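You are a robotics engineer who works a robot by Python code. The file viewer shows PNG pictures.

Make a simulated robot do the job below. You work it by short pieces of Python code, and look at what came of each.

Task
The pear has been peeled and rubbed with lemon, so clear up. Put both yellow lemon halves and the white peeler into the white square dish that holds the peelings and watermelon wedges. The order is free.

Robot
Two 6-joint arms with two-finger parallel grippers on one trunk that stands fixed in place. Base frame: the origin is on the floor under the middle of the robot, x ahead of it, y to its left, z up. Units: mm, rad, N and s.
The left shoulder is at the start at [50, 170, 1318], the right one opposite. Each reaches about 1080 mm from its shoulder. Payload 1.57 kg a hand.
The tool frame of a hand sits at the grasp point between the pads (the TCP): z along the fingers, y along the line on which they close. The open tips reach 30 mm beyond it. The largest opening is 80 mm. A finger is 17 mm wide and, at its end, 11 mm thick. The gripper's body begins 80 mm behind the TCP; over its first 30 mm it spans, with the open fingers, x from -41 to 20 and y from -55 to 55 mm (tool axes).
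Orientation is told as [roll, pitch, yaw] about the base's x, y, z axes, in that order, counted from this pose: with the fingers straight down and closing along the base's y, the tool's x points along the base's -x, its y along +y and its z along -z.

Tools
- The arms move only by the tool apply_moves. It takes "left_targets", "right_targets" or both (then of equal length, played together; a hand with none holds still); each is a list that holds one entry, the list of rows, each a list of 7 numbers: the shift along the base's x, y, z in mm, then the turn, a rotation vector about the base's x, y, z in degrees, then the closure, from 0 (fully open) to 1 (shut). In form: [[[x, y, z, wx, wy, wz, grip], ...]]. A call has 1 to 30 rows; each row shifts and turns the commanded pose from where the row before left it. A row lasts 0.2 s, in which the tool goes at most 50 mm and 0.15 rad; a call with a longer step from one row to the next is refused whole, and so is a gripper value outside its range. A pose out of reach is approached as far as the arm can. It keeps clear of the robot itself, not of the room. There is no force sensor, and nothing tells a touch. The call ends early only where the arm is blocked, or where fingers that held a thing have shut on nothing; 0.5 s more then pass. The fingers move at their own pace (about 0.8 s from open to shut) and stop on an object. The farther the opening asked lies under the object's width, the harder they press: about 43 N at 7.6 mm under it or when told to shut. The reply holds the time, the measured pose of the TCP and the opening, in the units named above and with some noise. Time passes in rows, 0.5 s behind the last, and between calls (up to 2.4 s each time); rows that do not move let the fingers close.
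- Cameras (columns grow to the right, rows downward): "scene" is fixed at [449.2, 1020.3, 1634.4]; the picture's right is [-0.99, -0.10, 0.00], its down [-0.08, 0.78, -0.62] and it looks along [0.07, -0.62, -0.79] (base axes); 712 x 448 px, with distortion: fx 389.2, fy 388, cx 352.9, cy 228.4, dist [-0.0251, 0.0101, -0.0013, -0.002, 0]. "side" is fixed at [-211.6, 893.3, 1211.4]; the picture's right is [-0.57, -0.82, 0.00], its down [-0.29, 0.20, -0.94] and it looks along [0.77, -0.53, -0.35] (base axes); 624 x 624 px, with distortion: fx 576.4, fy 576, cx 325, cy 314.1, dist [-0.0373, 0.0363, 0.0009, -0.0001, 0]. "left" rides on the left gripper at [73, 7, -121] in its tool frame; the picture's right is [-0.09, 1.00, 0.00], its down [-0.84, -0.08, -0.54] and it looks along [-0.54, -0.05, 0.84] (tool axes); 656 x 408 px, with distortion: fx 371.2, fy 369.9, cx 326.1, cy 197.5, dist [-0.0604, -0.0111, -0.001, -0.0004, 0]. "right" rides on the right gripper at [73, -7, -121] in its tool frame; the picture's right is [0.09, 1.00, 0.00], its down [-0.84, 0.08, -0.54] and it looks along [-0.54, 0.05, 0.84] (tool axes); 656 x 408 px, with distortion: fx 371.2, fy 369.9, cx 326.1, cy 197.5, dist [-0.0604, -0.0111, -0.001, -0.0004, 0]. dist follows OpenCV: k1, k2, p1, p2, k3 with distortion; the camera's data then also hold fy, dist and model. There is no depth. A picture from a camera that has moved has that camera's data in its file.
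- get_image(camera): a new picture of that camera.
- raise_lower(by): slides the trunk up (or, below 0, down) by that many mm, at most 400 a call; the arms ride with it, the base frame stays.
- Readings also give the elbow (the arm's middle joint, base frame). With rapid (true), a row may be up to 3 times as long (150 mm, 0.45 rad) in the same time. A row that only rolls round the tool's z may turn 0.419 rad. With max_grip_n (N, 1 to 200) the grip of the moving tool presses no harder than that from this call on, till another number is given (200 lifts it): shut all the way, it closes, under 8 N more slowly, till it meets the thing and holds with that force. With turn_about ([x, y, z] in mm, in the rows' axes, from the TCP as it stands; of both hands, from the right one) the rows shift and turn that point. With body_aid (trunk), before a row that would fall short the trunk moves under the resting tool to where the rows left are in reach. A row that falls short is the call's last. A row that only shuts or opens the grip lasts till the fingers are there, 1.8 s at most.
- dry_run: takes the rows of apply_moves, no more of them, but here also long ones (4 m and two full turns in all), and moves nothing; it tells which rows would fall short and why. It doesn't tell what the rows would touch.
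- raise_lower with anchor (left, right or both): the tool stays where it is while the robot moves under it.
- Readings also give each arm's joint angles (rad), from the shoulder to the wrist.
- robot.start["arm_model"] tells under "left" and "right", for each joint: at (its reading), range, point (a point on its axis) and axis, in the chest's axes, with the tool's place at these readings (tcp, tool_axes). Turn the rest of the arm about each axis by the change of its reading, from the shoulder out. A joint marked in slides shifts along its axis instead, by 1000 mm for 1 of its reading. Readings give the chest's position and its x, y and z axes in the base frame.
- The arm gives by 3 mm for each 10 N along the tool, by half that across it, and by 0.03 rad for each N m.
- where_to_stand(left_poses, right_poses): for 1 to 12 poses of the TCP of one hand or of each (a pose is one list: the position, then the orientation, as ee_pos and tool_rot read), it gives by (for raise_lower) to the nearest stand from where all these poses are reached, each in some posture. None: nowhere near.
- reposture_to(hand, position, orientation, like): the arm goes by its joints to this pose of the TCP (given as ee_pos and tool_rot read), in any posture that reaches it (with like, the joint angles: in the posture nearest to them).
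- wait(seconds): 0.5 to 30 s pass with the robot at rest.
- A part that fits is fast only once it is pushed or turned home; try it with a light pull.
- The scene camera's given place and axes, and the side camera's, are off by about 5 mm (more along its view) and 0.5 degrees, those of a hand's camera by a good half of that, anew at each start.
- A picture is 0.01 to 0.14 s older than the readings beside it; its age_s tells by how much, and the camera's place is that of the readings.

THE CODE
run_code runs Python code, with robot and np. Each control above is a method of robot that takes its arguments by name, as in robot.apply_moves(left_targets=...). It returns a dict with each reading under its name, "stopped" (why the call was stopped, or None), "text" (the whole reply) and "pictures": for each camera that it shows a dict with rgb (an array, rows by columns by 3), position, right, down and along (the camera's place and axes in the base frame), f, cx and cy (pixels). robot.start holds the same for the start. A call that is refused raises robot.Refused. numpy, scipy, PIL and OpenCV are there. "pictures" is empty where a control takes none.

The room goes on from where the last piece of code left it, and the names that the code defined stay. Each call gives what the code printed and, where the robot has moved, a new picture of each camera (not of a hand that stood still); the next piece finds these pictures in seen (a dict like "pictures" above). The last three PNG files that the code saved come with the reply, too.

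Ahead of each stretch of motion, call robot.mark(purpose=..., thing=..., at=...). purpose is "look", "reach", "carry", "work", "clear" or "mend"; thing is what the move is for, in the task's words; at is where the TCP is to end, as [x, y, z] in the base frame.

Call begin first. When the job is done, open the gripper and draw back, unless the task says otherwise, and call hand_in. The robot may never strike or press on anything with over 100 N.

Request:
begin()

```text
The code runs in /workdir/runs/start0.
time: 0.0
left_ee_pos: [794.1, 170.3, 1096.4]
left_tool_rot: [-0.001, 0.003, 0.001]
left_finger_gap: 79.9
left_joint angles: [0.0, 0.0, 0.15, 0.19, 0.0, -1.571, 0.0]
left_elbow: [691.7, 168.9, 1319.0]
right_ee_pos: [777.7, 21.5, 1095.4]
right_tool_rot: [-0.001, 0.0, -0.001]
right_finger_gap: 80.0
right_joint angles: [-0.258, 0.0, 0.175, 0.175, 0.0, -1.569, 0.258]
right_elbow: [677.4, -2.7, 1319.4]
trunk travel left (down, up): [-823.0, 147.0]
chest position: [2.1, -0.1, 1317.8]
chest axes: [[1.0, -0.0002, -0.0018], [0.0002, 1.0, -0.0003], [0.0018, 0.0003, 1.0]]
at 0 s; pictures: scene, right, left, side
```

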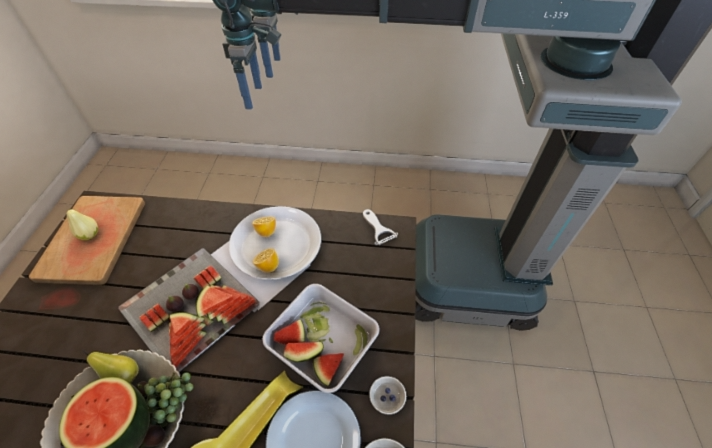

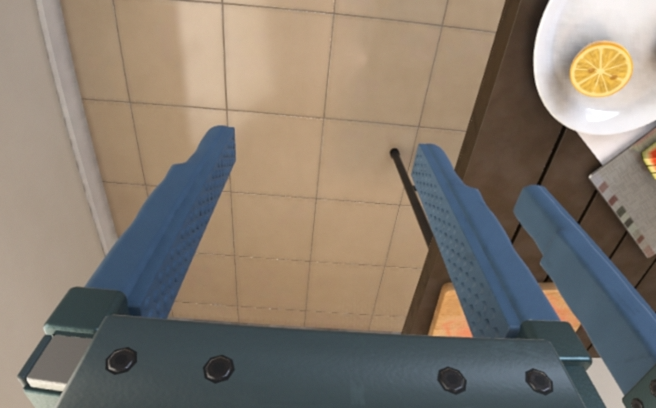

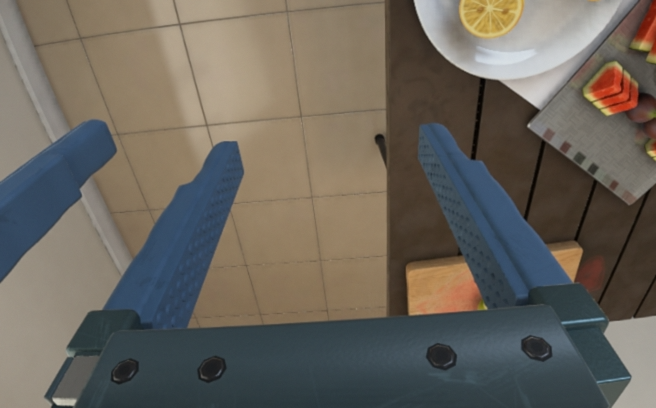

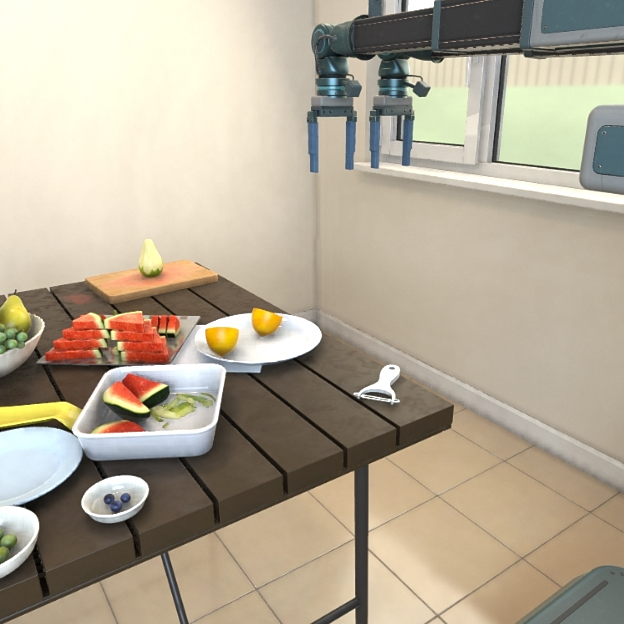

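```python
import cv2, json
from PIL import Image
S=robot.start
for k,v in S.items():
    if k not in('pictures','text'): print(k, v)
P=S['pictures']
for c,p in P.items():
    print(c,{k:v for k,v in p.items() if k!='rgb'})
def crop(p,box,s,name):
    im=Image.fromarray(np.asarray(p['rgb']).astype(np.uint8)).crop(box)
    im=im.resize((im.width*s,im.height*s),Image.BICUBIC); im.save(name)
crop(P['scene'],(210,190,430,410),5,'a.png')
crop(P['side'],(60,290,440,470),4,'b.png')
```

```text
stopped None
time 0.0
left_ee_pos [794.1, 170.3, 1096.4]
left_tool_rot [-0.001, 0.003, 0.001]
left_finger_gap 79.9
left_joint angles [0.0, 0.0, 0.15, 0.19, 0.0, -1.571, 0.0]
left_elbow [691.7, 168.9, 1319.0]
right_ee_pos [777.7, 21.5, 1095.4]
right_tool_rot [-0.001, 0.0, -0.001]
right_finger_gap 80.0
right_joint angles [-0.258, 0.0, 0.175, 0.175, 0.0, -1.569, 0.258]
right_elbow [677.4, -2.7, 1319.4]
trunk travel left (down, up) [-823.0, 147.0]
chest position [2.1, -0.1, 1317.8]
chest axes [[1.0, -0.0002, -0.0018], [0.0002, 1.0, -0.0003], [0.0018, 0.0003, 1.0]]
arm_model {'left': {'at': [0.0, 0.0, 0.15045, 0.19111, 0.0, -1.5701, 0.0], 'range': [[-1.8675, 1.8675], [0.0, 0.0], [0.0, 0.24435], [0.0, 0.24435], [-2.86234, 2.86234], [-2.00713, 2.00713], [-3.00197, 3.00197]], 'point': [[47.9, 169.6, -109.1], [47.7, 169.6, 0.9], [478.1, 169.6, 1.6], [689.2, 169.6, 2.0], [689.2, 169.6, 2.0], [789.2, 169.6, 2.2], [789.4, 169.6, -62.8]], 'axis': [[-0.0018, -0.0003, 1.0], [0.0, 0.0, 0.0], [1.0, 0.0, 0.0018], [1.0, 0.0, 0.0018], [-1.0, 0.0, -0.0018], [0.0, -1.0, -0.0003], [-0.0025, -0.0003, 1.0]], 'slides': [False, False, True, True, False, False, False], 'tcp': [789.8, 169.7, -217.8], 'tool_axes': [[-1.0, 0.0, -0.0025], [0.0, 1.0, 0.0003], [0.0025, 0.0003, -1.0]]}, 'right': {'at': [-0.25848, 0.00017,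 0.17488, 0.17488, -0.00052, -1.5687, 0.25883], 'range': [[-1.8675, 1.8675], [0.0, 0.0], [0.0, 0.24435], [0.0, 0.24435], [-2.86234, 2.86234], [-2.00713, 2.00713], [-3.00197, 3.00197]], 'point': [[47.9, -170.4, -109.2], [47.7, -170.4, 0.8], [487.5, -54.1, 1.6], [675.9, -4.3, 1.9], [675.9, -4.3, 1.9], [772.5, 21.2, 2.1], [772.8, 21.3, -62.9]], 'axis': [[0.0018, 0.0003, -1.0], [0.0, 0.0, 0.0], [0.9668, 0.2556, 0.0018], [0.9668, 0.2556, 0.0018], [0.9668, 0.2556, 0.0018], [0.2556, -0.9668, 0.0006], [0.0039, 0.0004, -1.0]], 'slides': [False, False, True, True, False, False, False], 'tcp': [773.4, 21.3, -217.9], 'tool_axes': [[-1.0, 0.0004, -0.0039], [0.0004, 1.0, 0.0004], [0.0039, 0.0004, -1.0]]}}
scene {'position': array([ 449.2, 1020.3, 1634.4]), 'right': array([-0.9945, -0.1049,  0.    ]), 'down': array([-0.0823,  0.7807, -0.6195]), 'along': array([ 0.065 , -0.6161, -0.785 ]), 'f': 389.2, 'cx': 352.9, 'cy': 228.4, 'fy': 388.0, 'dist': array([-0.0251,  0.0101, -0.0013, -0.002 ,  0.    ]), 'model': 'radial', 'age_s': 0.088}
right {'position': array([ 703.7,   15.7, 1216.9]), 'right': array([-0.0931,  0.9957,  0.    ]), 'down': array([0.8359, 0.0782, 0.5432]), 'along': array([ 0.5409,  0.0505, -0.8396]), 'f': 371.2, 'cx': 326.1, 'cy': 197.5, 'fy': 369.9, 'dist': array([-0.0604, -0.0111, -0.001 , -0.0004,  0.    ]), 'model': 'radial', 'age_s': 0.104}
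left {'position': array([ 720.1,  176.4, 1217.4]), 'right': array([9.190e-02, 9.957e-01, 1.000e-04]), 'down': array([ 0.8371, -0.0774,  0.5416]), 'along': array([ 0.5393, -0.0497, -0.8406]), 'f': 371.2, 'cx': 326.1, 'cy': 197.5, 'fy': 369.9, 'dist': array([-0.0604, -0.0111, -0.001 , -0.0004,  0.    ]), 'model': 'radial', 'age_s': 0.088}
side {'position': array([-211.6,  893.3, 1211.4]), 'right': array([-0.5695, -0.822 ,  0.    ]), 'down': array([-0.2908,  0.2015, -0.9353]), 'along': array([ 0.7688, -0.5326, -0.3538]), 'f': 576.4, 'cx': 325.0, 'cy': 314.1, 'fy': 576.0, 'dist': array([-0.0373,  0.0363,  0.0009, -0.0001,  0.    ]), 'model': 'radial', 'age_s': 0.101}
at 0 s; pictures: a.png, b.png
```

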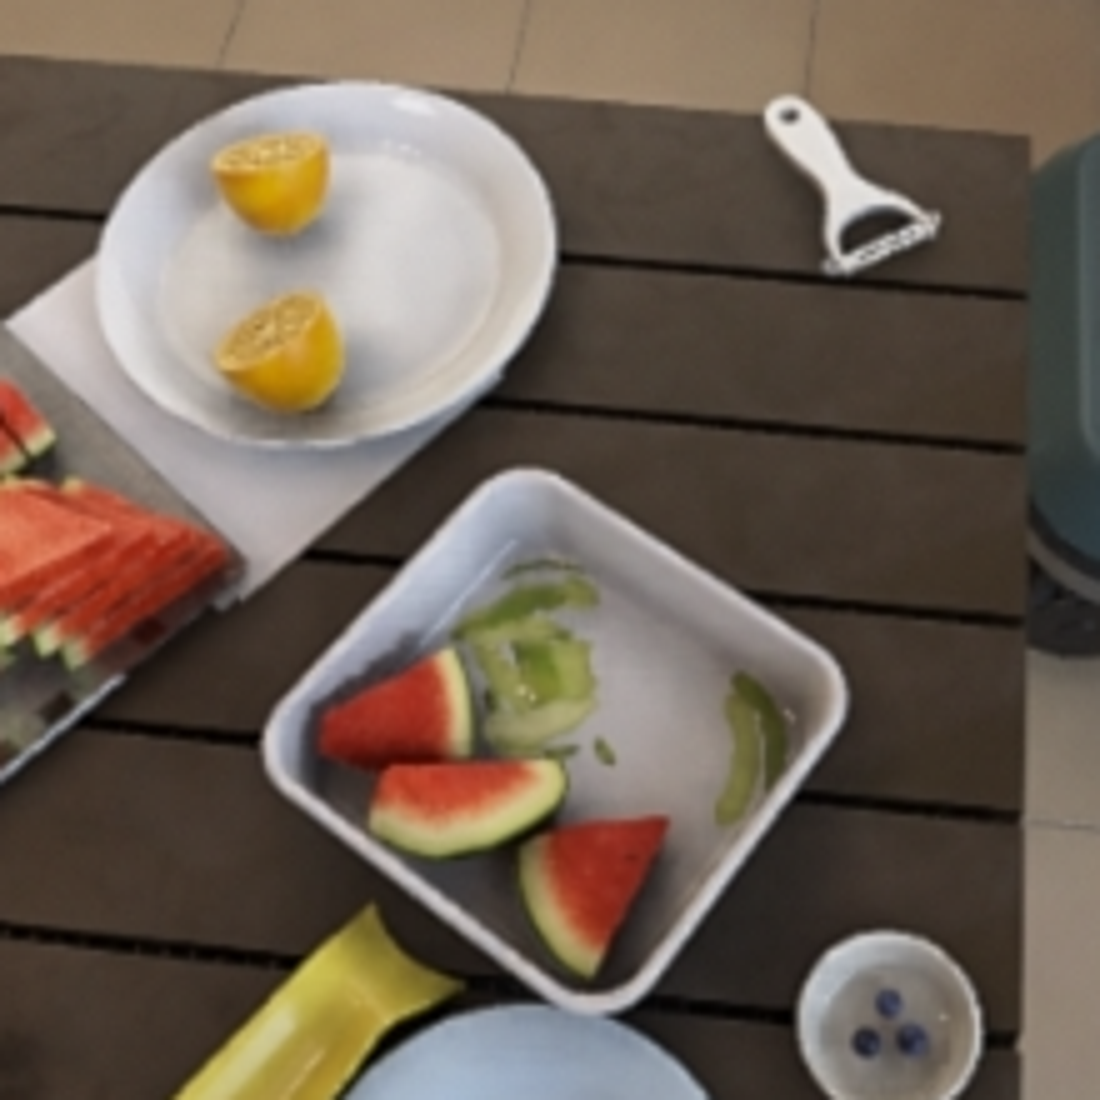

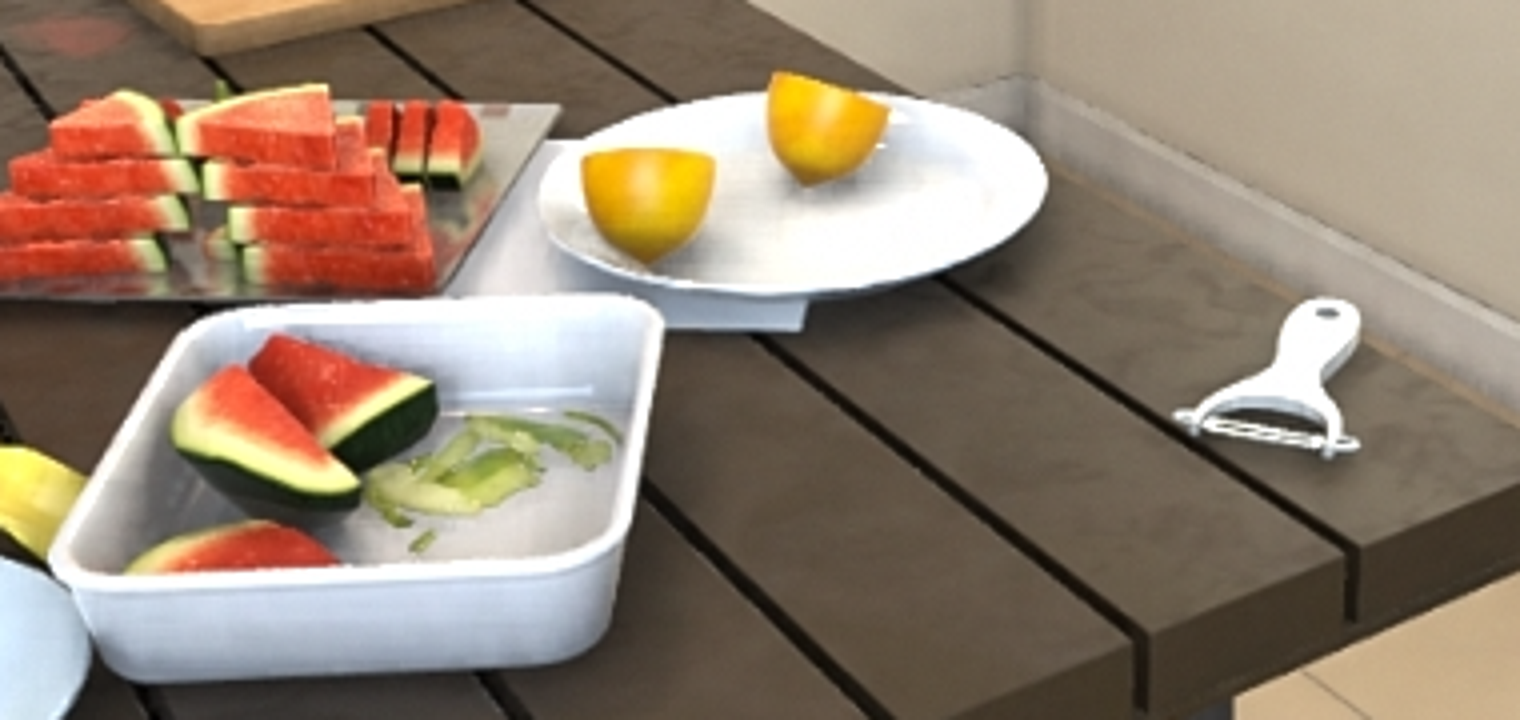

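```python
def K(p): return np.array([[p['f'],0,p['cx']],[0,p['fy'],p['cy']],[0,0,1.]])
def Rm(p): return np.array([p['right'],p['down'],p['along']],float)
def ray(p,uv):
    n=cv2.undistortPoints(np.array([[uv]],float),K(p),np.array(p['dist'],float))[0,0]
    d=Rm(p).T@np.array([n[0],n[1],1]); return np.array(p['position'],float), d/np.linalg.norm(d)
def proj(p,X):
    X=np.atleast_2d(np.array(X,float)); Xc=(X-np.array(p['position']))@Rm(p).T
    return cv2.projectPoints(Xc,np.zeros(3),np.zeros(3),K(p),np.array(p['dist'],float))[0][:,0]
def tri(*obs):
    A=np.zeros((3,3));b=np.zeros(3);rs=[]
    for p,uv in obs:
        o,d=ray(p,uv);M=np.eye(3)-np.outer(d,d);A+=M;b+=M@o;rs.append((o,d))
    X=np.linalg.solve(A,b)
    return X.round(1),[round(float(np.linalg.norm(np.cross(X-o,d))),1) for o,d in rs]
def onz(p,uv,z):
    o,d=ray(p,uv);return (o+d*(z-o[2])/d[2]).round(1)
sc=lambda x,y:(210+(x+.5)/5-.5,190+(y+.5)/5-.5)
sd=lambda x,y:(60+(x+.5)/4-.5,290+(y+.5)/4-.5)
Sc,Sd=P['scene'],P['side']
print('hole',tri((Sc,sc(790,116)),(Sd,sd(1329,313))))
print('blade l',tri((Sc,sc(827,268)),(Sd,sd(1177,416))))
print('blade r',tri((Sc,sc(938,218)),(Sd,sd(1358,443))))
print('table corner',tri((Sc,sc(1031,136)),(Sd,(453,405))))
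print('gap1',tri((Sc,sc(1027,296)),(Sd,sd(1352,547))))
print('gap2',tri((Sc,sc(1025,448)),(Sd,sd(1140,637))))
print('napkin',tri((Sc,sc(503,378)),(Sd,sd(803,331))))
print('lemonA',tri((Sc,sc(271,152)),(Sd,sd(829,90)),(P['right'],(601,68)),(P['left'],(491,8))))
print('lemonA',tri((Sc,sc(271,152)),(Sd,sd(829,90))))
print('lemonB',tri((Sc,sc(271,331)),(Sd,sd(648,153))))
crop(P['right'],(520,0,656,150),6,'a.png')
crop(P['left'],(400,0,656,130),5,'b.png')
crop(P['side'],(180,290,340,390),9,'c.png')
```

```text
hole (array([484.5, 266.5, 756.4]), [1.0, 1.0])
blade l (array([455. , 373.5, 751.5]), [0.1, 0.1])
blade r (array([393.8, 330. , 751.9]), [1.6, 1.6])
table corner (array([340.8, 259.7, 746.4]), [0.1, 0.1])
gap1 (array([342.3, 377.4, 747.1]), [0.6, 0.6])
gap2 (array([342.6, 475.8, 745.3]), [0.2, 0.2])
napkin (array([624.6, 458. , 743.7]), [2.0, 2.0])
lemonA (array([773.6, 350.3, 787.5]), [1.6, 7.6, 4.8, 2.8])
lemonA (array([769.1, 359.1, 795.9]), [0.4, 0.4])
lemonB (array([739.1, 476.3, 797. ]), [1.4, 1.4])
at 0 s; pictures: a.png, b.png, c.png
```

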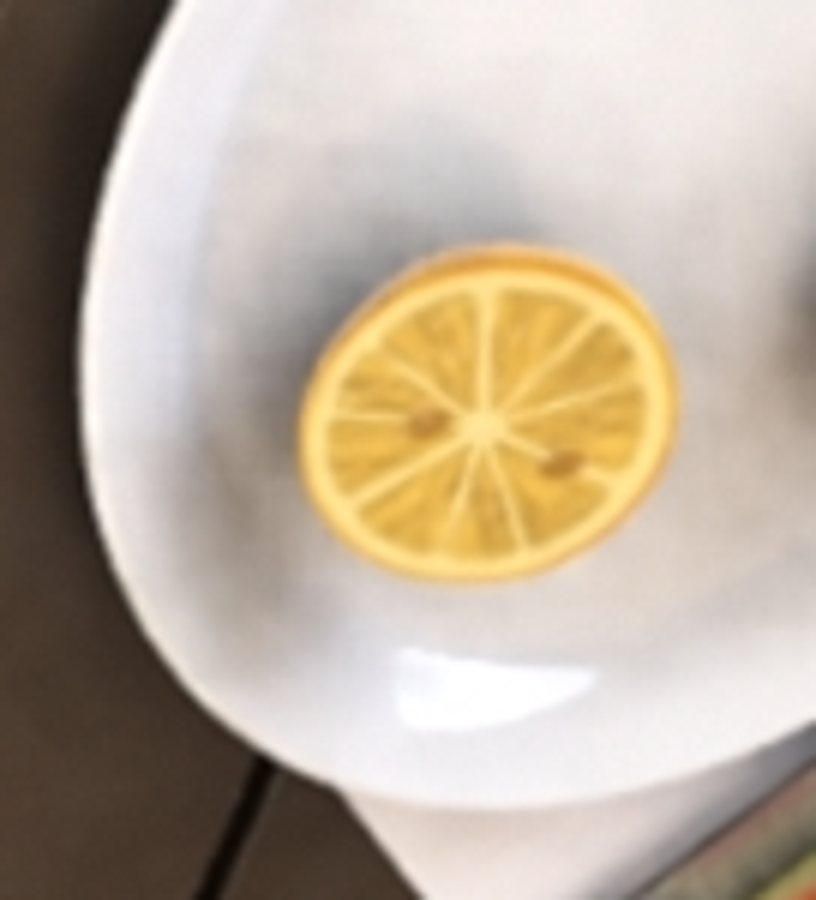

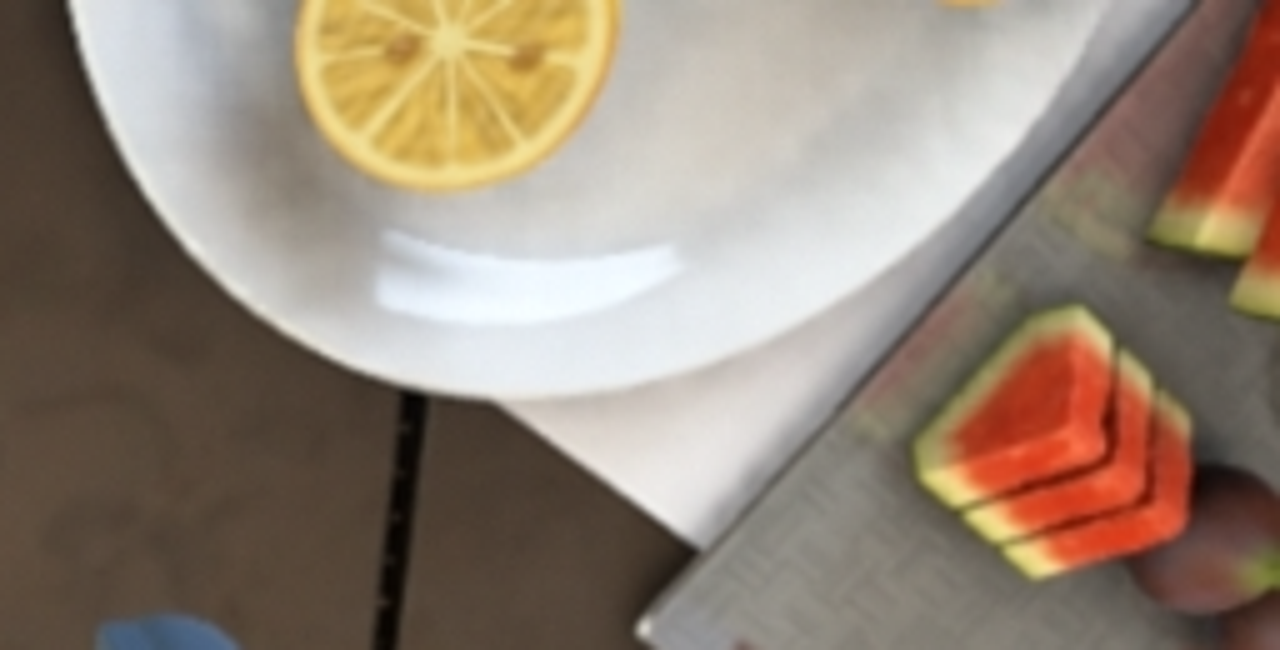

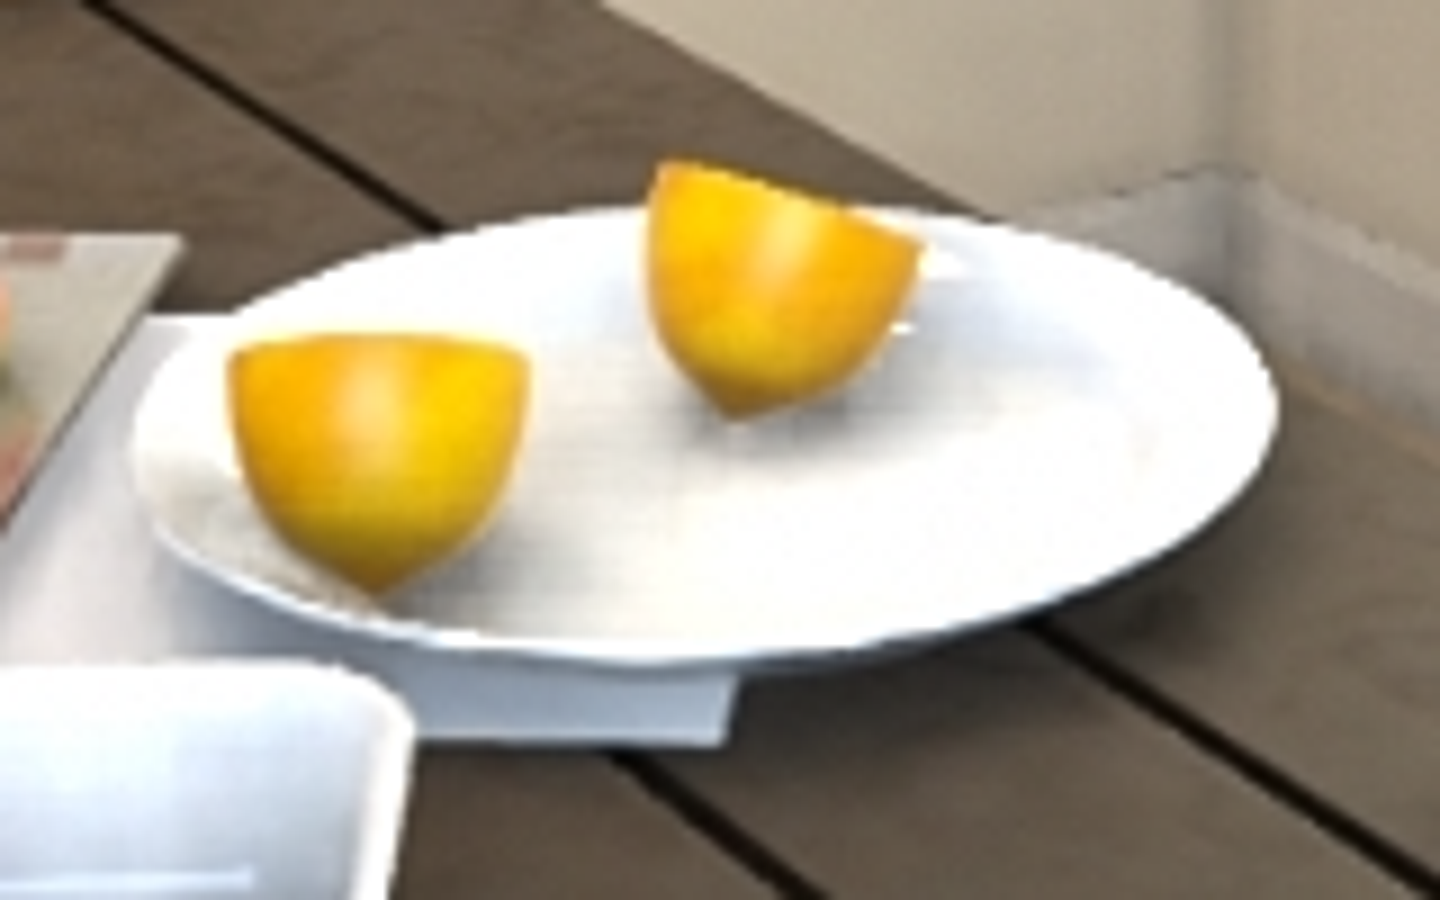

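```python
rt=lambda x,y:(520+(x+.5)/6-.5,(y+.5)/6-.5)
lf=lambda x,y:(400+(x+.5)/5-.5,(y+.5)/5-.5)
print('lemonA hand',tri((P['right'],rt(483,428)),(P['left'],lf(448,43))))
print('lemonA hand+scene',tri((P['right'],rt(483,428)),(P['left'],lf(448,43)),(Sc,sc(271,152))))
print('tray corner',tri((P['right'],(588,176)),(P['left'],lf(637,630))),tri((Sc,(203,248)),(Sd,sd(561,105))))
for n,a,b in [('far',(523,470),(652,300)),('near-right',(845,695),(610,555)),('near-left',(600,1010),(55,570)),('far-left',(265,755),(212,312))]:
    print(n,tri((Sc,sc(*a)),(Sd,sd(*b))))
for z in (750,800):
    print(z,[onz(Sc,sc(*a),z) for a in [(523,470),(845,695),(600,1010),(265,755)]])
for pts in ([794.1,170.3+45.5,1066.4],[794.1,170.3-45.5,1066.4],[777.7,21.5+45.5,1065.4],[777.7,21.5-45.5,1065.4]):
    print(proj(Sc,pts),proj(Sd,pts))
print(robot.dry_run(left_targets=[[[-20,180,-200,0,0,0,0]]])['text'])
print(robot.dry_run(left_targets=[[[0,0,-30,0,0,0,0]]*10])['text'])
print(robot.where_to_stand(left_poses=[[770,350,790,0,0,0]])['text'])
crop(Sc,(210,40,300,120),10,'a.png');crop(Sd,(295,110,425,185),10,'b.png')
```

```text
lemonA hand (array([773.1, 344.7, 789.4]), [0.0, 0.0])
lemonA hand+scene (array([773.9, 348.2, 783.3]), [0.9, 1.1, 0.3])
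tray corner (array([930.6, 432.5, 747.8]), [0.4, 0.4]) (array([927.6, 442.6, 755.5]), [0.6, 0.6])
far (array([595.5, 542.5, 794.1]), [1.7, 1.7])
near-right (array([428.8, 639.6, 789.8]), [4.4, 4.4])
near-left (array([521.2, 794.9, 793.6]), [0.9, 0.9])
far-left (array([686.4, 698.9, 794.6]), [3.4, 3.4])
750 [array([603.3, 519.5, 750. ]), array([428.3, 626.7, 750. ]), array([524.9, 784.2, 750. ]), array([698.8, 685.6, 750. ])]
800 [array([594.6, 547.8, 800. ]), array([429.5, 648.9, 800. ]), array([520.7, 797.5, 800. ]), array([684.7, 704.5, 800. ])]
[[248.57211195 105.97570759]] [[317.31319462 171.94757771]]
[[257.9594015   85.78735677]] [[352.46516756 169.02249029]]
[[269.37409434  74.7627073 ]] [[378.1404241  168.48108294]]
[[276.93317446  57.85663033]] [[409.16376756 165.8953381 ]]
left hand would fall short: row 1 (row 1: the arm can't take that pose from this posture; short by 269.0 mm and 0.0 rad; the last pose is in reach with the trunk moved by -200.0 mm; with body_aid the robot looks for a place from which the rows are in reach)
left hand would fall short: row 1, 2, 3, 4, 5, 6, 7, 8, 9, 10 (row 1: the arm can't take that pose from this posture; short by 30.0 mm and 0.0 rad; the last pose is in reach with the trunk moved by -300.0 mm; with body_aid the robot looks for a place from which the rows are in reach)
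by: None
at 0 s; pictures: scene, side, a.png, b.png
```

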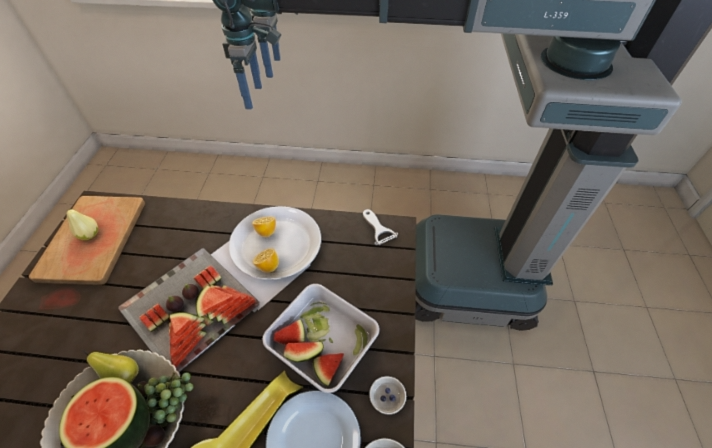

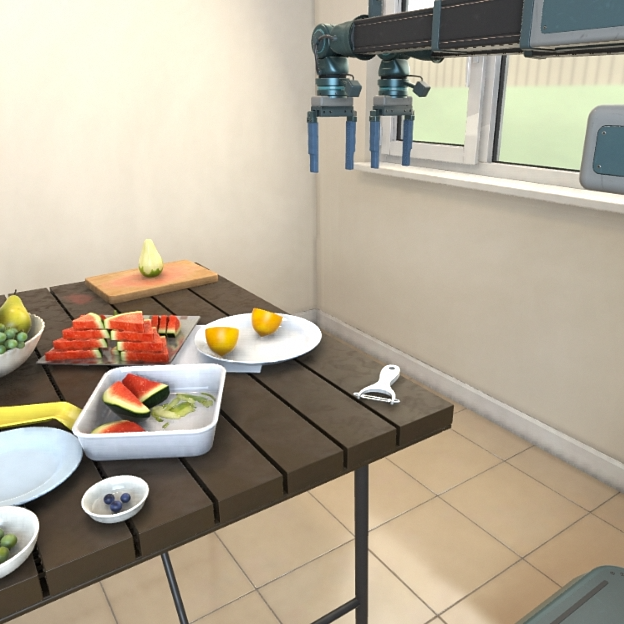

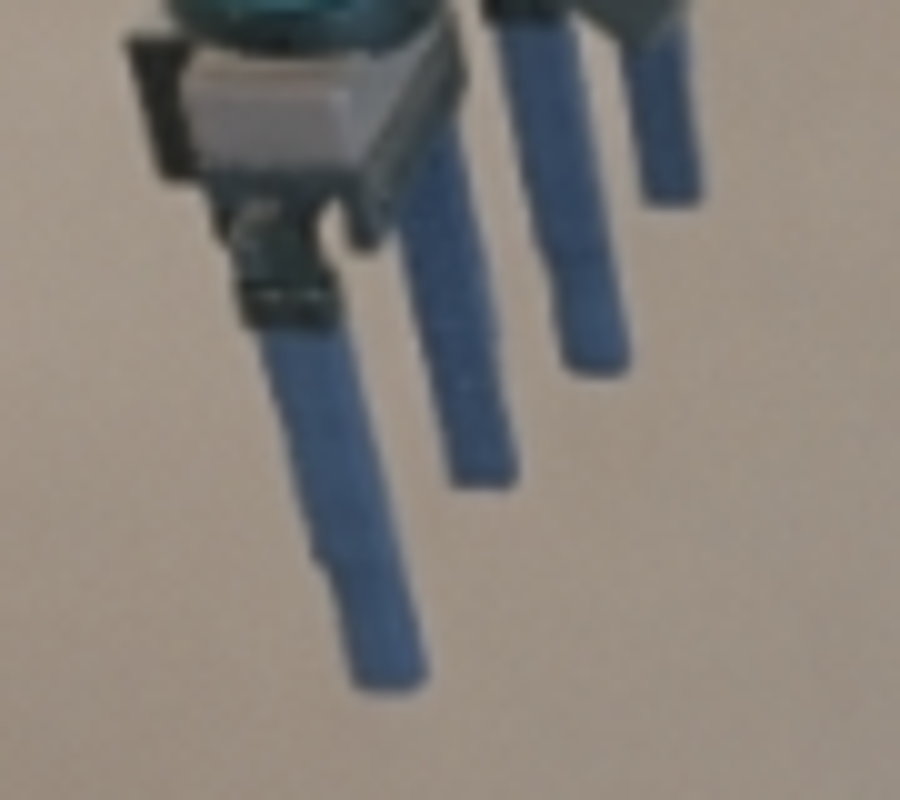

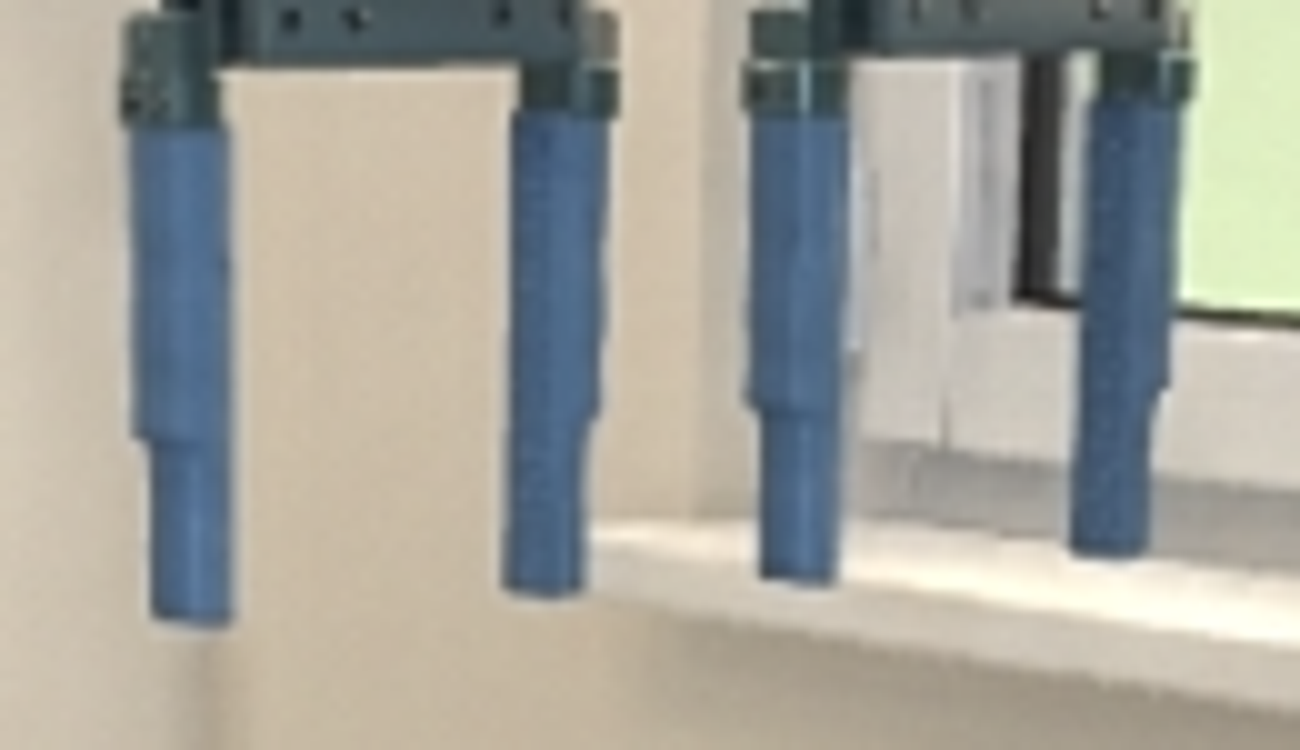

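```python
from scipy.optimize import least_squares
from scipy.spatial.transform import Rotation as Rot
def avgimg(cam,n=6):
    ps=[robot.get_image(camera=cam)['pictures'][cam] for _ in range(n)]
    p=dict(ps[0]); p['rgb']=np.mean([q['rgb'] for q in ps],0).round().astype(np.uint8)
    for k in('position','right','down','along'): p[k]=np.mean([q[k] for q in ps],0)
    return p
P0={c:avgimg(c) for c in('scene','side','left','right')}
def ortho(p,x0,x1,y0,y1,z,s,name,grid=20):
    # picture: up=+x, left=+y
    xs=np.arange(x1,x0,-1/s);ys=np.arange(y1,y0,-1/s)
    Y,X=np.meshgrid(ys,xs);uv=proj(p,np.c_[X.ravel(),Y.ravel(),np.full(X.size,z)]).reshape(X.shape+(2,)).astype(np.float32)
    im=cv2.remap(p['rgb'],uv[...,0],uv[...,1],cv2.INTER_CUBIC).copy()
    ov=im.copy()
    for x in range(int(np.ceil(x0/grid)*grid),int(x1),grid):
        r=int((x1-x)*s);cv2.line(ov,(0,r),(im.shape[1],r),(0,255,255),1);cv2.putText(im,str(x),(2,r-2),0,.4,(0,255,255),1);cv2.putText(ov,str(x),(2,r-2),0,.4,(0,255,255),1)
    for y in range(int(np.ceil(y0/grid)*grid),int(y1),grid):
        c=int((y1-y)*s);cv2.line(ov,(c,0),(c,im.shape[0]),(0,255,255),1);cv2.putText(im,str(y),(c+2,12),0,.4,(0,255,255),1);cv2.putText(ov,str(y),(c+2,12),0,.4,(0,255,255),1)
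    im=cv2.addWeighted(im,.7,ov,.3,0)
    Image.fromarray(im).save(name);return im
ortho(P0['scene'],400,720,500,820,752,3,'a.png')
ortho(P0['side'],360,540,220,400,754,5,'b.png')
ortho(P0['scene'],360,540,220,400,754,5,'c.png');
```

```text
at 0 s; pictures: a.png, b.png, c.png
```

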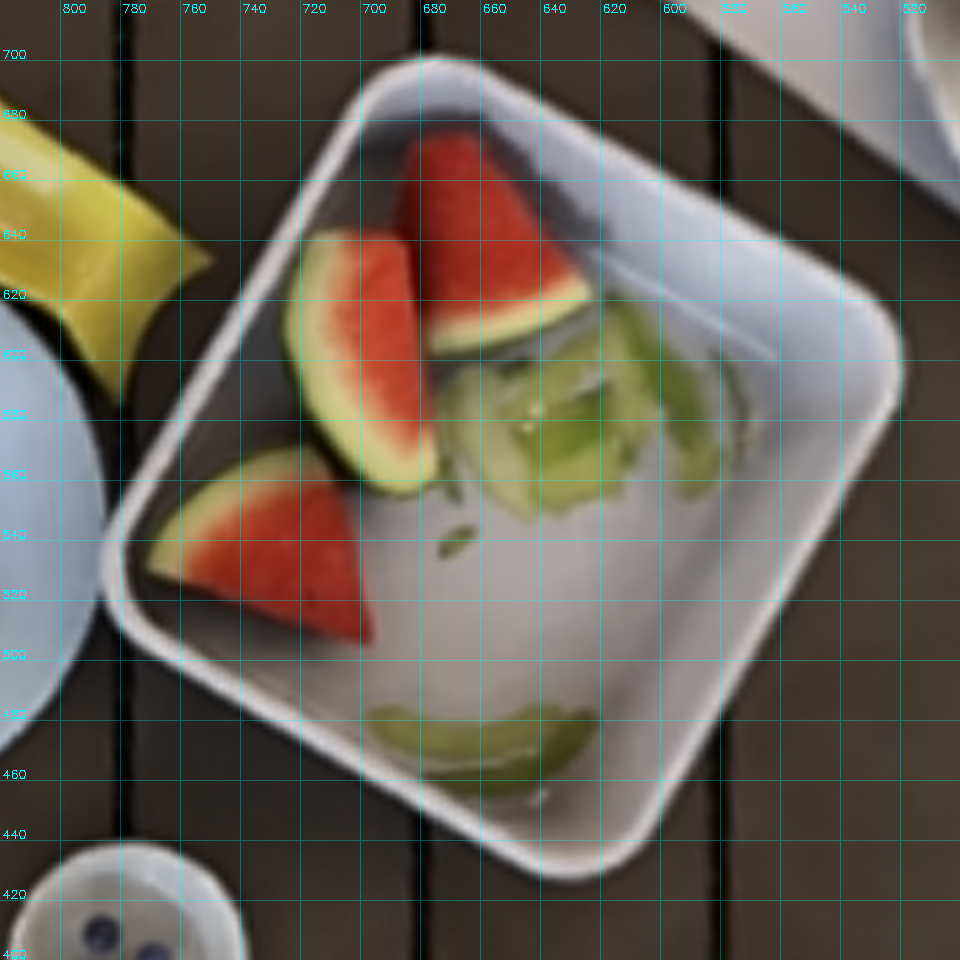

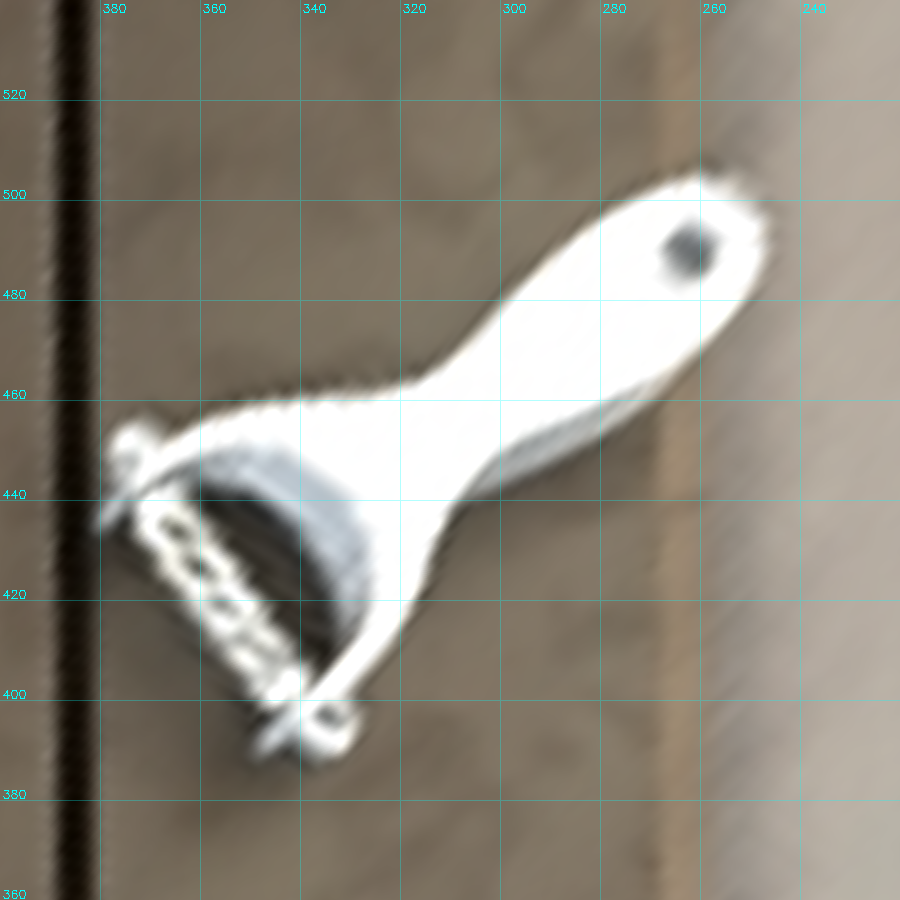

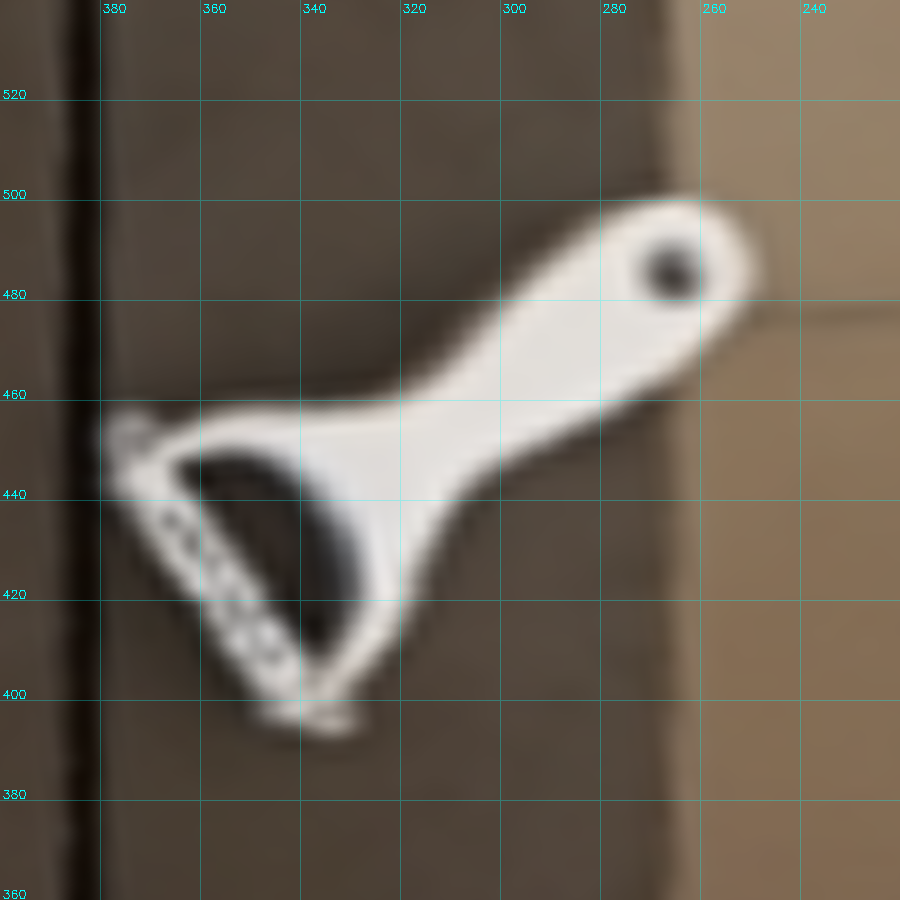

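```python
def pert(p,d):
    q=dict(p);R=Rot.from_rotvec(d[3:6]).as_matrix()
    q['position']=np.array(p['position'])+d[:3]
    for k in('right','down','along'): q[k]=R@np.array(p[k])
    return q
c1=lambda x,y:(210+(x+.5)/10-.5,40+(y+.5)/10-.5)
c2=lambda x,y:(295+(x+.5)/10-.5,110+(y+.5)/10-.5)
known=[('scene',c1(390,692),[794,221.3,1066.4]),('scene',c1(484,489),[794,130.3,1066.4]),('scene',c1(597,376),[777.7,72.5,1065.8]),('scene',c1(673,207),[777.7,-18.5,1065.8]),
('side',c2(192,622),[794,215.8,1066.4]),('side',c2(543,593),[794,124.8,1066.4]),('side',c2(799,580),[777.7,67,1065.8]),('side',c2(1109,553),[777.7,-24,1065.8])]
ties={'hole':[('scene',sc(790,116)),('side',sd(1329,313))],
'corner':[('scene',sc(1031,136)),('side',(453,405))],
'g1':[('scene',sc(1027,296)),('side',sd(1352,547))],
'g2':[('scene',sc(1025,448)),('side',sd(1140,637))],
'A':[('scene',sc(271,152)),('right',rt(483,428)),('left',lf(448,43))],
'tray':[('right',(588,176)),('left',lf(637,630)),('scene',(203,248)),('side',sd(561,105))]}
cams=['scene','side','left','right']
X0=np.array([tri(*[(P0[c],uv) for c,uv in o])[0] for o in ties.values()])
def res(v):
    C={c:pert(P0[c],v[6*i:6*i+6]) for i,c in enumerate(cams)};r=[]
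    for i,c in enumerate(cams):
        s=1 if i<2 else .55
        r+=list(v[6*i:6*i+3]/(4*s))+list(v[6*i+3:6*i+6]/(.006*s))
    for c,uv,X in known: r+=list((proj(C[c],X)[0]-uv)/.7)
    for X,o in zip(v[24:].reshape(-1,3),ties.values()):
        for c,uv in o: r+=list((proj(C[c],X)[0]-uv)/.7)
    return np.array(r)
sol=least_squares(res,np.r_[np.zeros(24),X0.ravel()],x_scale='jac')
np.set_printoptions(suppress=True,precision=3,linewidth=150)
print(sol.x[:24].reshape(4,6),sol.cost);print(dict(zip(ties,sol.x[24:].reshape(-1,3).round(1))))
D={c:sol.x[6*i:6*i+6] for i,c in enumerate(cams)}
C0={c:pert(P0[c],D[c]) for c in cams}
def lemon_contour(p,uv,rad,s=4):
    x0,y0=max(0,int(uv[0]-rad)),max(0,int(uv[1]-rad))
    sub=p['rgb'][y0:int(uv[1]+rad),x0:int(uv[0]+rad)]
    sub=cv2.resize(sub,None,fx=s,fy=s,interpolation=cv2.INTER_CUBIC).astype(float)
    m=(((sub[...,0]-sub[...,2])/(sub[...,0]+1)>.33)&(sub[...,1]>.55*sub[...,0])&(sub[...,0]>100)).astype(np.uint8)
    m=cv2.morphologyEx(m,cv2.MORPH_CLOSE,np.ones((5,5),np.uint8))
    cs=cv2.findContours(m,cv2.RETR_EXTERNAL,cv2.CHAIN_APPROX_NONE)[0]
    c=max(cs,key=lambda c:cv2.pointPolygonTest(cv2.convexHull(c),(float((uv[0]-x0)*s),float((uv[1]-y0)*s)),True))[:,0]
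    return (c+.5)/s-.5+[x0,y0]
angs=np.linspace(0,2*np.pi,36,endpoint=False);U=np.c_[np.cos(angs),np.sin(angs)]
def lemon_pts(v):
    c=v[:3];n=np.array([v[3],v[4],1.]);n/=np.linalg.norm(n);R,H,e=v[5],v[6],v[7]
    a=np.cross(n,[0,1,0]);a/=np.linalg.norm(a);b=np.cross(n,a)
    th=np.linspace(0,2*np.pi,60,endpoint=False);t=np.sin(np.linspace(0,np.pi/2,16))
    r=R*(1-np.clip(t,0,1)**2)**e
    return (c+(r[:,None,None]*(np.cos(th)[:,None]*a+np.sin(th)[:,None]*b))-(t*H)[:,None,None]*n).reshape(-1,3)
def fit_lemon(obs,v0,pts=[]):
    def r(v):
        X=lemon_pts(v);o=[((proj(p,X)@U.T).max(0)-(c@U.T).max(0))*w for p,c,w in obs]
        o+=[3*(proj(p,v[:3])[0]-uv) for p,uv in pts]
        return np.concatenate(o)
    s=least_squares(r,v0,x_scale=[1,1,1,.03,.03,1,1,.03],loss='soft_l1');v=s.x
    print(v.round(2),'tilt',np.degrees(np.arctan(np.hypot(v[3],v[4]))).round(1),'dir',np.degrees(np.arctan2(v[4],v[3])).round(1),'rms',np.sqrt(np.mean(s.fun**2)).round(2));return v
obsA=[(C0['scene'],lemon_contour(C0['scene'],(264,226),18),1),(C0['side'],lemon_contour(C0['side'],(266,321),22),1),(C0['right'],lemon_contour(C0['right'],(601,68),42),1)]
obsB=[(C0['scene'],lemon_contour(C0['scene'],(266,260),18),1),(C0['side'],lemon_contour(C0['side'],(222,340),24),1)]
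vA=fit_lemon(obsA,np.array([772,350,790,.3,-.4,29,42,.6]),[(C0['left'],lf(448,43))])
vB=fit_lemon(obsB,np.array([740,470,790,.4,-.3,29,42,.6]))
```

```text
[[ 1.36  -1.79  -0.769 -0.004  0.001  0.   ]
 [-2.758 -0.638  0.73  -0.     0.002 -0.004]
 [ 0.586  0.527  0.849  0.001 -0.001 -0.001]
 [ 0.566  0.277  0.364  0.001 -0.001  0.   ]] 2.986413874018187
{'hole': array([486. , 255.2, 751.1]), 'corner': array([341.3, 248.6, 740.6]), 'g1': array([342.8, 367.8, 741.8]), 'g2': array([343.1, 467.9, 740.2]), 'A': array([774.3, 346.5, 788.4]), 'tray': array([931.6, 432.9, 749.7])}
[774.66 346.33 788.24   0.29  -0.74  33.27  50.08   0.56] tilt 38.5 dir -68.3 rms 0.62
[745.74 465.43 787.17   0.58  -0.37  32.22  49.96   0.46] tilt 34.4 dir -32.4 rms 0.41
at 0 s; pictures: none, as the robot has not moved
```

```python
last=dict(S)
def show(r):
    global last
    last=r
    print('t',r['time'],'pos',r['left_ee_pos'],'rot',r['left_tool_rot'],'gap',r['left_finger_gap'],'stopped',r['stopped'])
def rows_to(xy,yaw,g0,g1=None,step=42,nmin=2):
    p=np.array(last['left_ee_pos']);d=np.array(xy)-p[:2];dy=yaw-np.degrees(last['left_tool_rot'][2])
    if g1 is None:g1=g0
    n=int(max(nmin,np.ceil(1.5*np.linalg.norm(d)/step),np.ceil(1.5*abs(dy)/8.3)))
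    t=np.linspace(0,1,n+1);s=3*t**2-2*t**3
    return [[float(d[0]*w),float(d[1]*w),0,0,0,float(dy*w),float(g1)] for w in np.diff(s)]
def go(xy,yaw,g,**k):
    r=robot.apply_moves(left_targets=[rows_to(xy,yaw,g)],**k);show(r);return r
def toz(z):
    r=robot.raise_lower(by=float(z-last['left_ee_pos'][2]));show(r);return r
gA=vA[:2]-4*np.array([np.cos(np.radians(-68)),np.sin(np.radians(-68))])
print(gA,robot.dry_run(left_targets=[rows_to(gA,-68,0)])['text'])
robot.mark(purpose='reach',thing='first yellow lemon half',at=[float(gA[0]),float(gA[1]),797])
r1=go(gA,-68,0)
L1=avgimg('left',3)
r=toz(875)
L2=avgimg('left',3)
Image.fromarray(L1['rgb']).save('a.png')
```

```text
[773.165 350.04 ] every row is in reach
t 3.1 pos [772.4, 349.1, 1094.7] rot [-0.002, 0.003, -1.183] gap 79.9 stopped None
t 6.2 pos [771.8, 349.7, 876.8] rot [-0.002, 0.003, -1.183] gap 79.9 stopped None
at 6 s; pictures: scene, right, left, side, a.png
```

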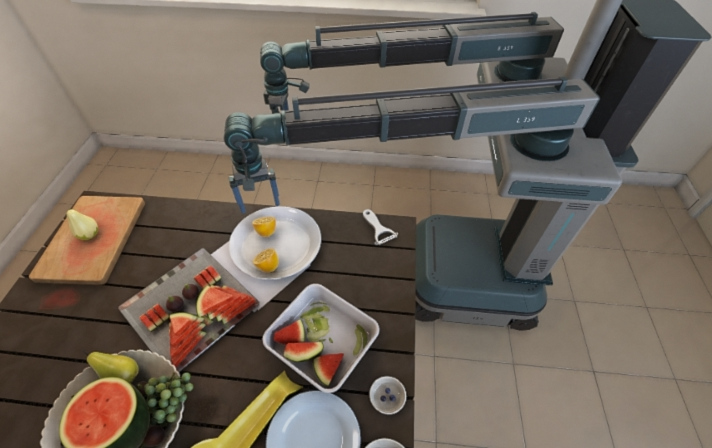

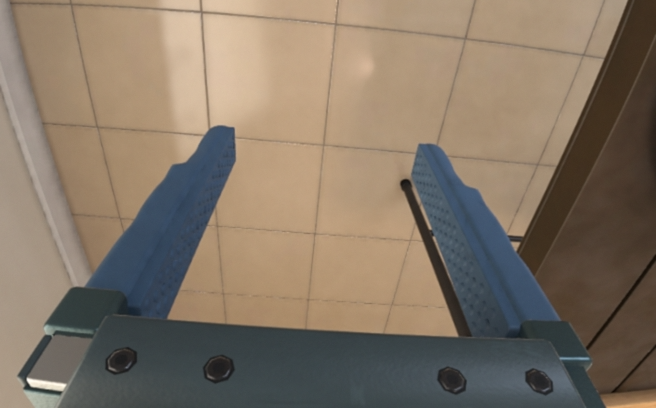

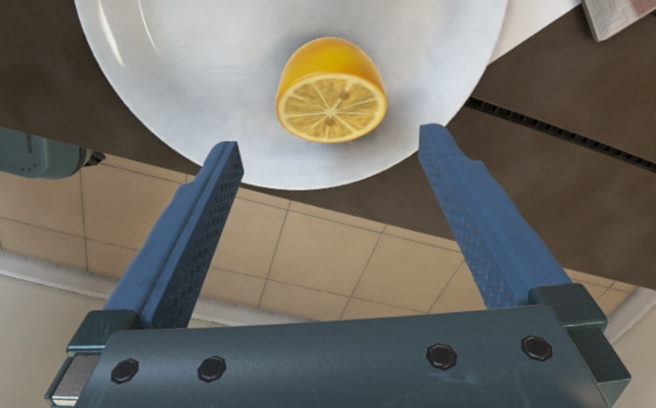

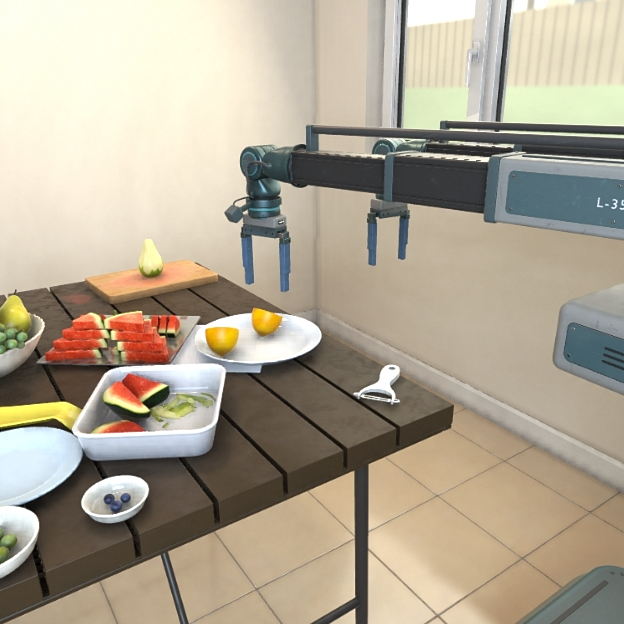

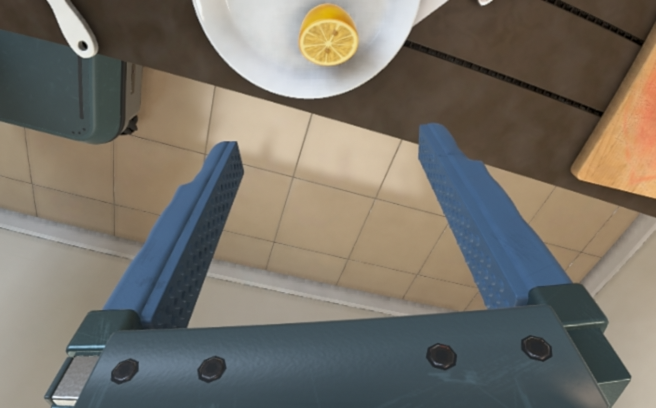

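```python
def toolR(r):
    return Rot.from_euler('xyz',r['left_tool_rot']).as_matrix()@np.diag([-1,1,-1.])
def tool2base(r,X): return np.array(r['left_ee_pos'])+np.array(X,float)@toolR(r).T
def base2tool(r,X): return (np.array(X,float)-np.array(r['left_ee_pos']))@toolR(r)
print(tri((L1,(328.3,41.5)),(L2,(332,111.5)),(C0['right'],rt(483,428)),(C0['left'],lf(448,43))))
vA2=fit_lemon(obsA+[(L1,lemon_contour(L1,(328,36),40),1),(L2,lemon_contour(L2,(332,92),70),1)],vA)
print('in tool',base2tool(last,vA2[:3]))
print('hole',tri((L1,(83,46)),(C0['scene'],sc(790,116)),(C0['side'],sd(1329,313))))
im=cv2.resize(L2['rgb'],None,fx=2,fy=2,interpolation=cv2.INTER_CUBIC)
def drawf(im,p,r,dz,gap=80,col=(255,0,0),s=2):
    for sg in(-1,1):
        X=tool2base(r,[[8.5,sg*gap/2,30],[8.5,sg*(gap/2+11),30],[-8.5,sg*(gap/2+11),30],[-8.5,sg*gap/2,30]])+[0,0,dz]
        cv2.polylines(im,[((proj(p,X)+.5)*s-.5).round().astype(np.int32)],True,col,1)
drawf(im,L2,last,0);drawf(im,L2,last,-58,col=(0,200,0));drawf(im,L2,last,-79,col=(0,0,255))
Image.fromarray(im).save('a.png')
# plate rim
obs=[(L2,[(75,0),(100,70),(150,130),(290,190),(400,163),(470,98),(507,0)]),(L1,[(193,0),(225,63),(305,98),(390,61),(420,0)]),(C0['scene'],[sc(97,280),sc(350,82),sc(556,240),sc(300,449)]),(C0['side'],[sd(540,205),sd(1047,180),sd(780,295)]),(C0['left'],[lf(70,0),lf(200,260),lf(530,400),lf(900,262)])]
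def rr(v): return [np.linalg.norm(onz2(p,uv,v[2])[:2]-v[:2])-v[3] for p,l in obs for uv in l]
def onz2(p,uv,z):
    o,d=ray(p,uv);return (o+d*(z-o[2])/d[2])
s=least_squares(rr,[735,385,770,120]);print('plate',s.x,np.std(s.fun))
print('lemon lowest',lemon_pts(vA2)[:,2].min(),lemon_pts(vB)[:,2].min(),lemon_pts(vA2)[:,2].max())
ortho(C0['scene'],400,720,500,820,790,3,'b.png');
```

```text
(array([774.4, 348.2, 785.8]), [1.5, 0.7, 0.5, 0.9])
[774.41 346.66 788.1    0.25  -0.68  32.72  48.52   0.43] tilt 36.0 dir -70.2 rms 0.71
in tool [-4.067  1.443 88.681]
hole (array([486.5, 255.6, 750.4]), [1.0, 0.4, 1.2])
plate [734.324 393.747 761.323 126.753] 1.200605402044668
lemon lowest 743.4030560837713 741.6252794126639 807.3323160053903
at 6 s; pictures: a.png, b.png
```

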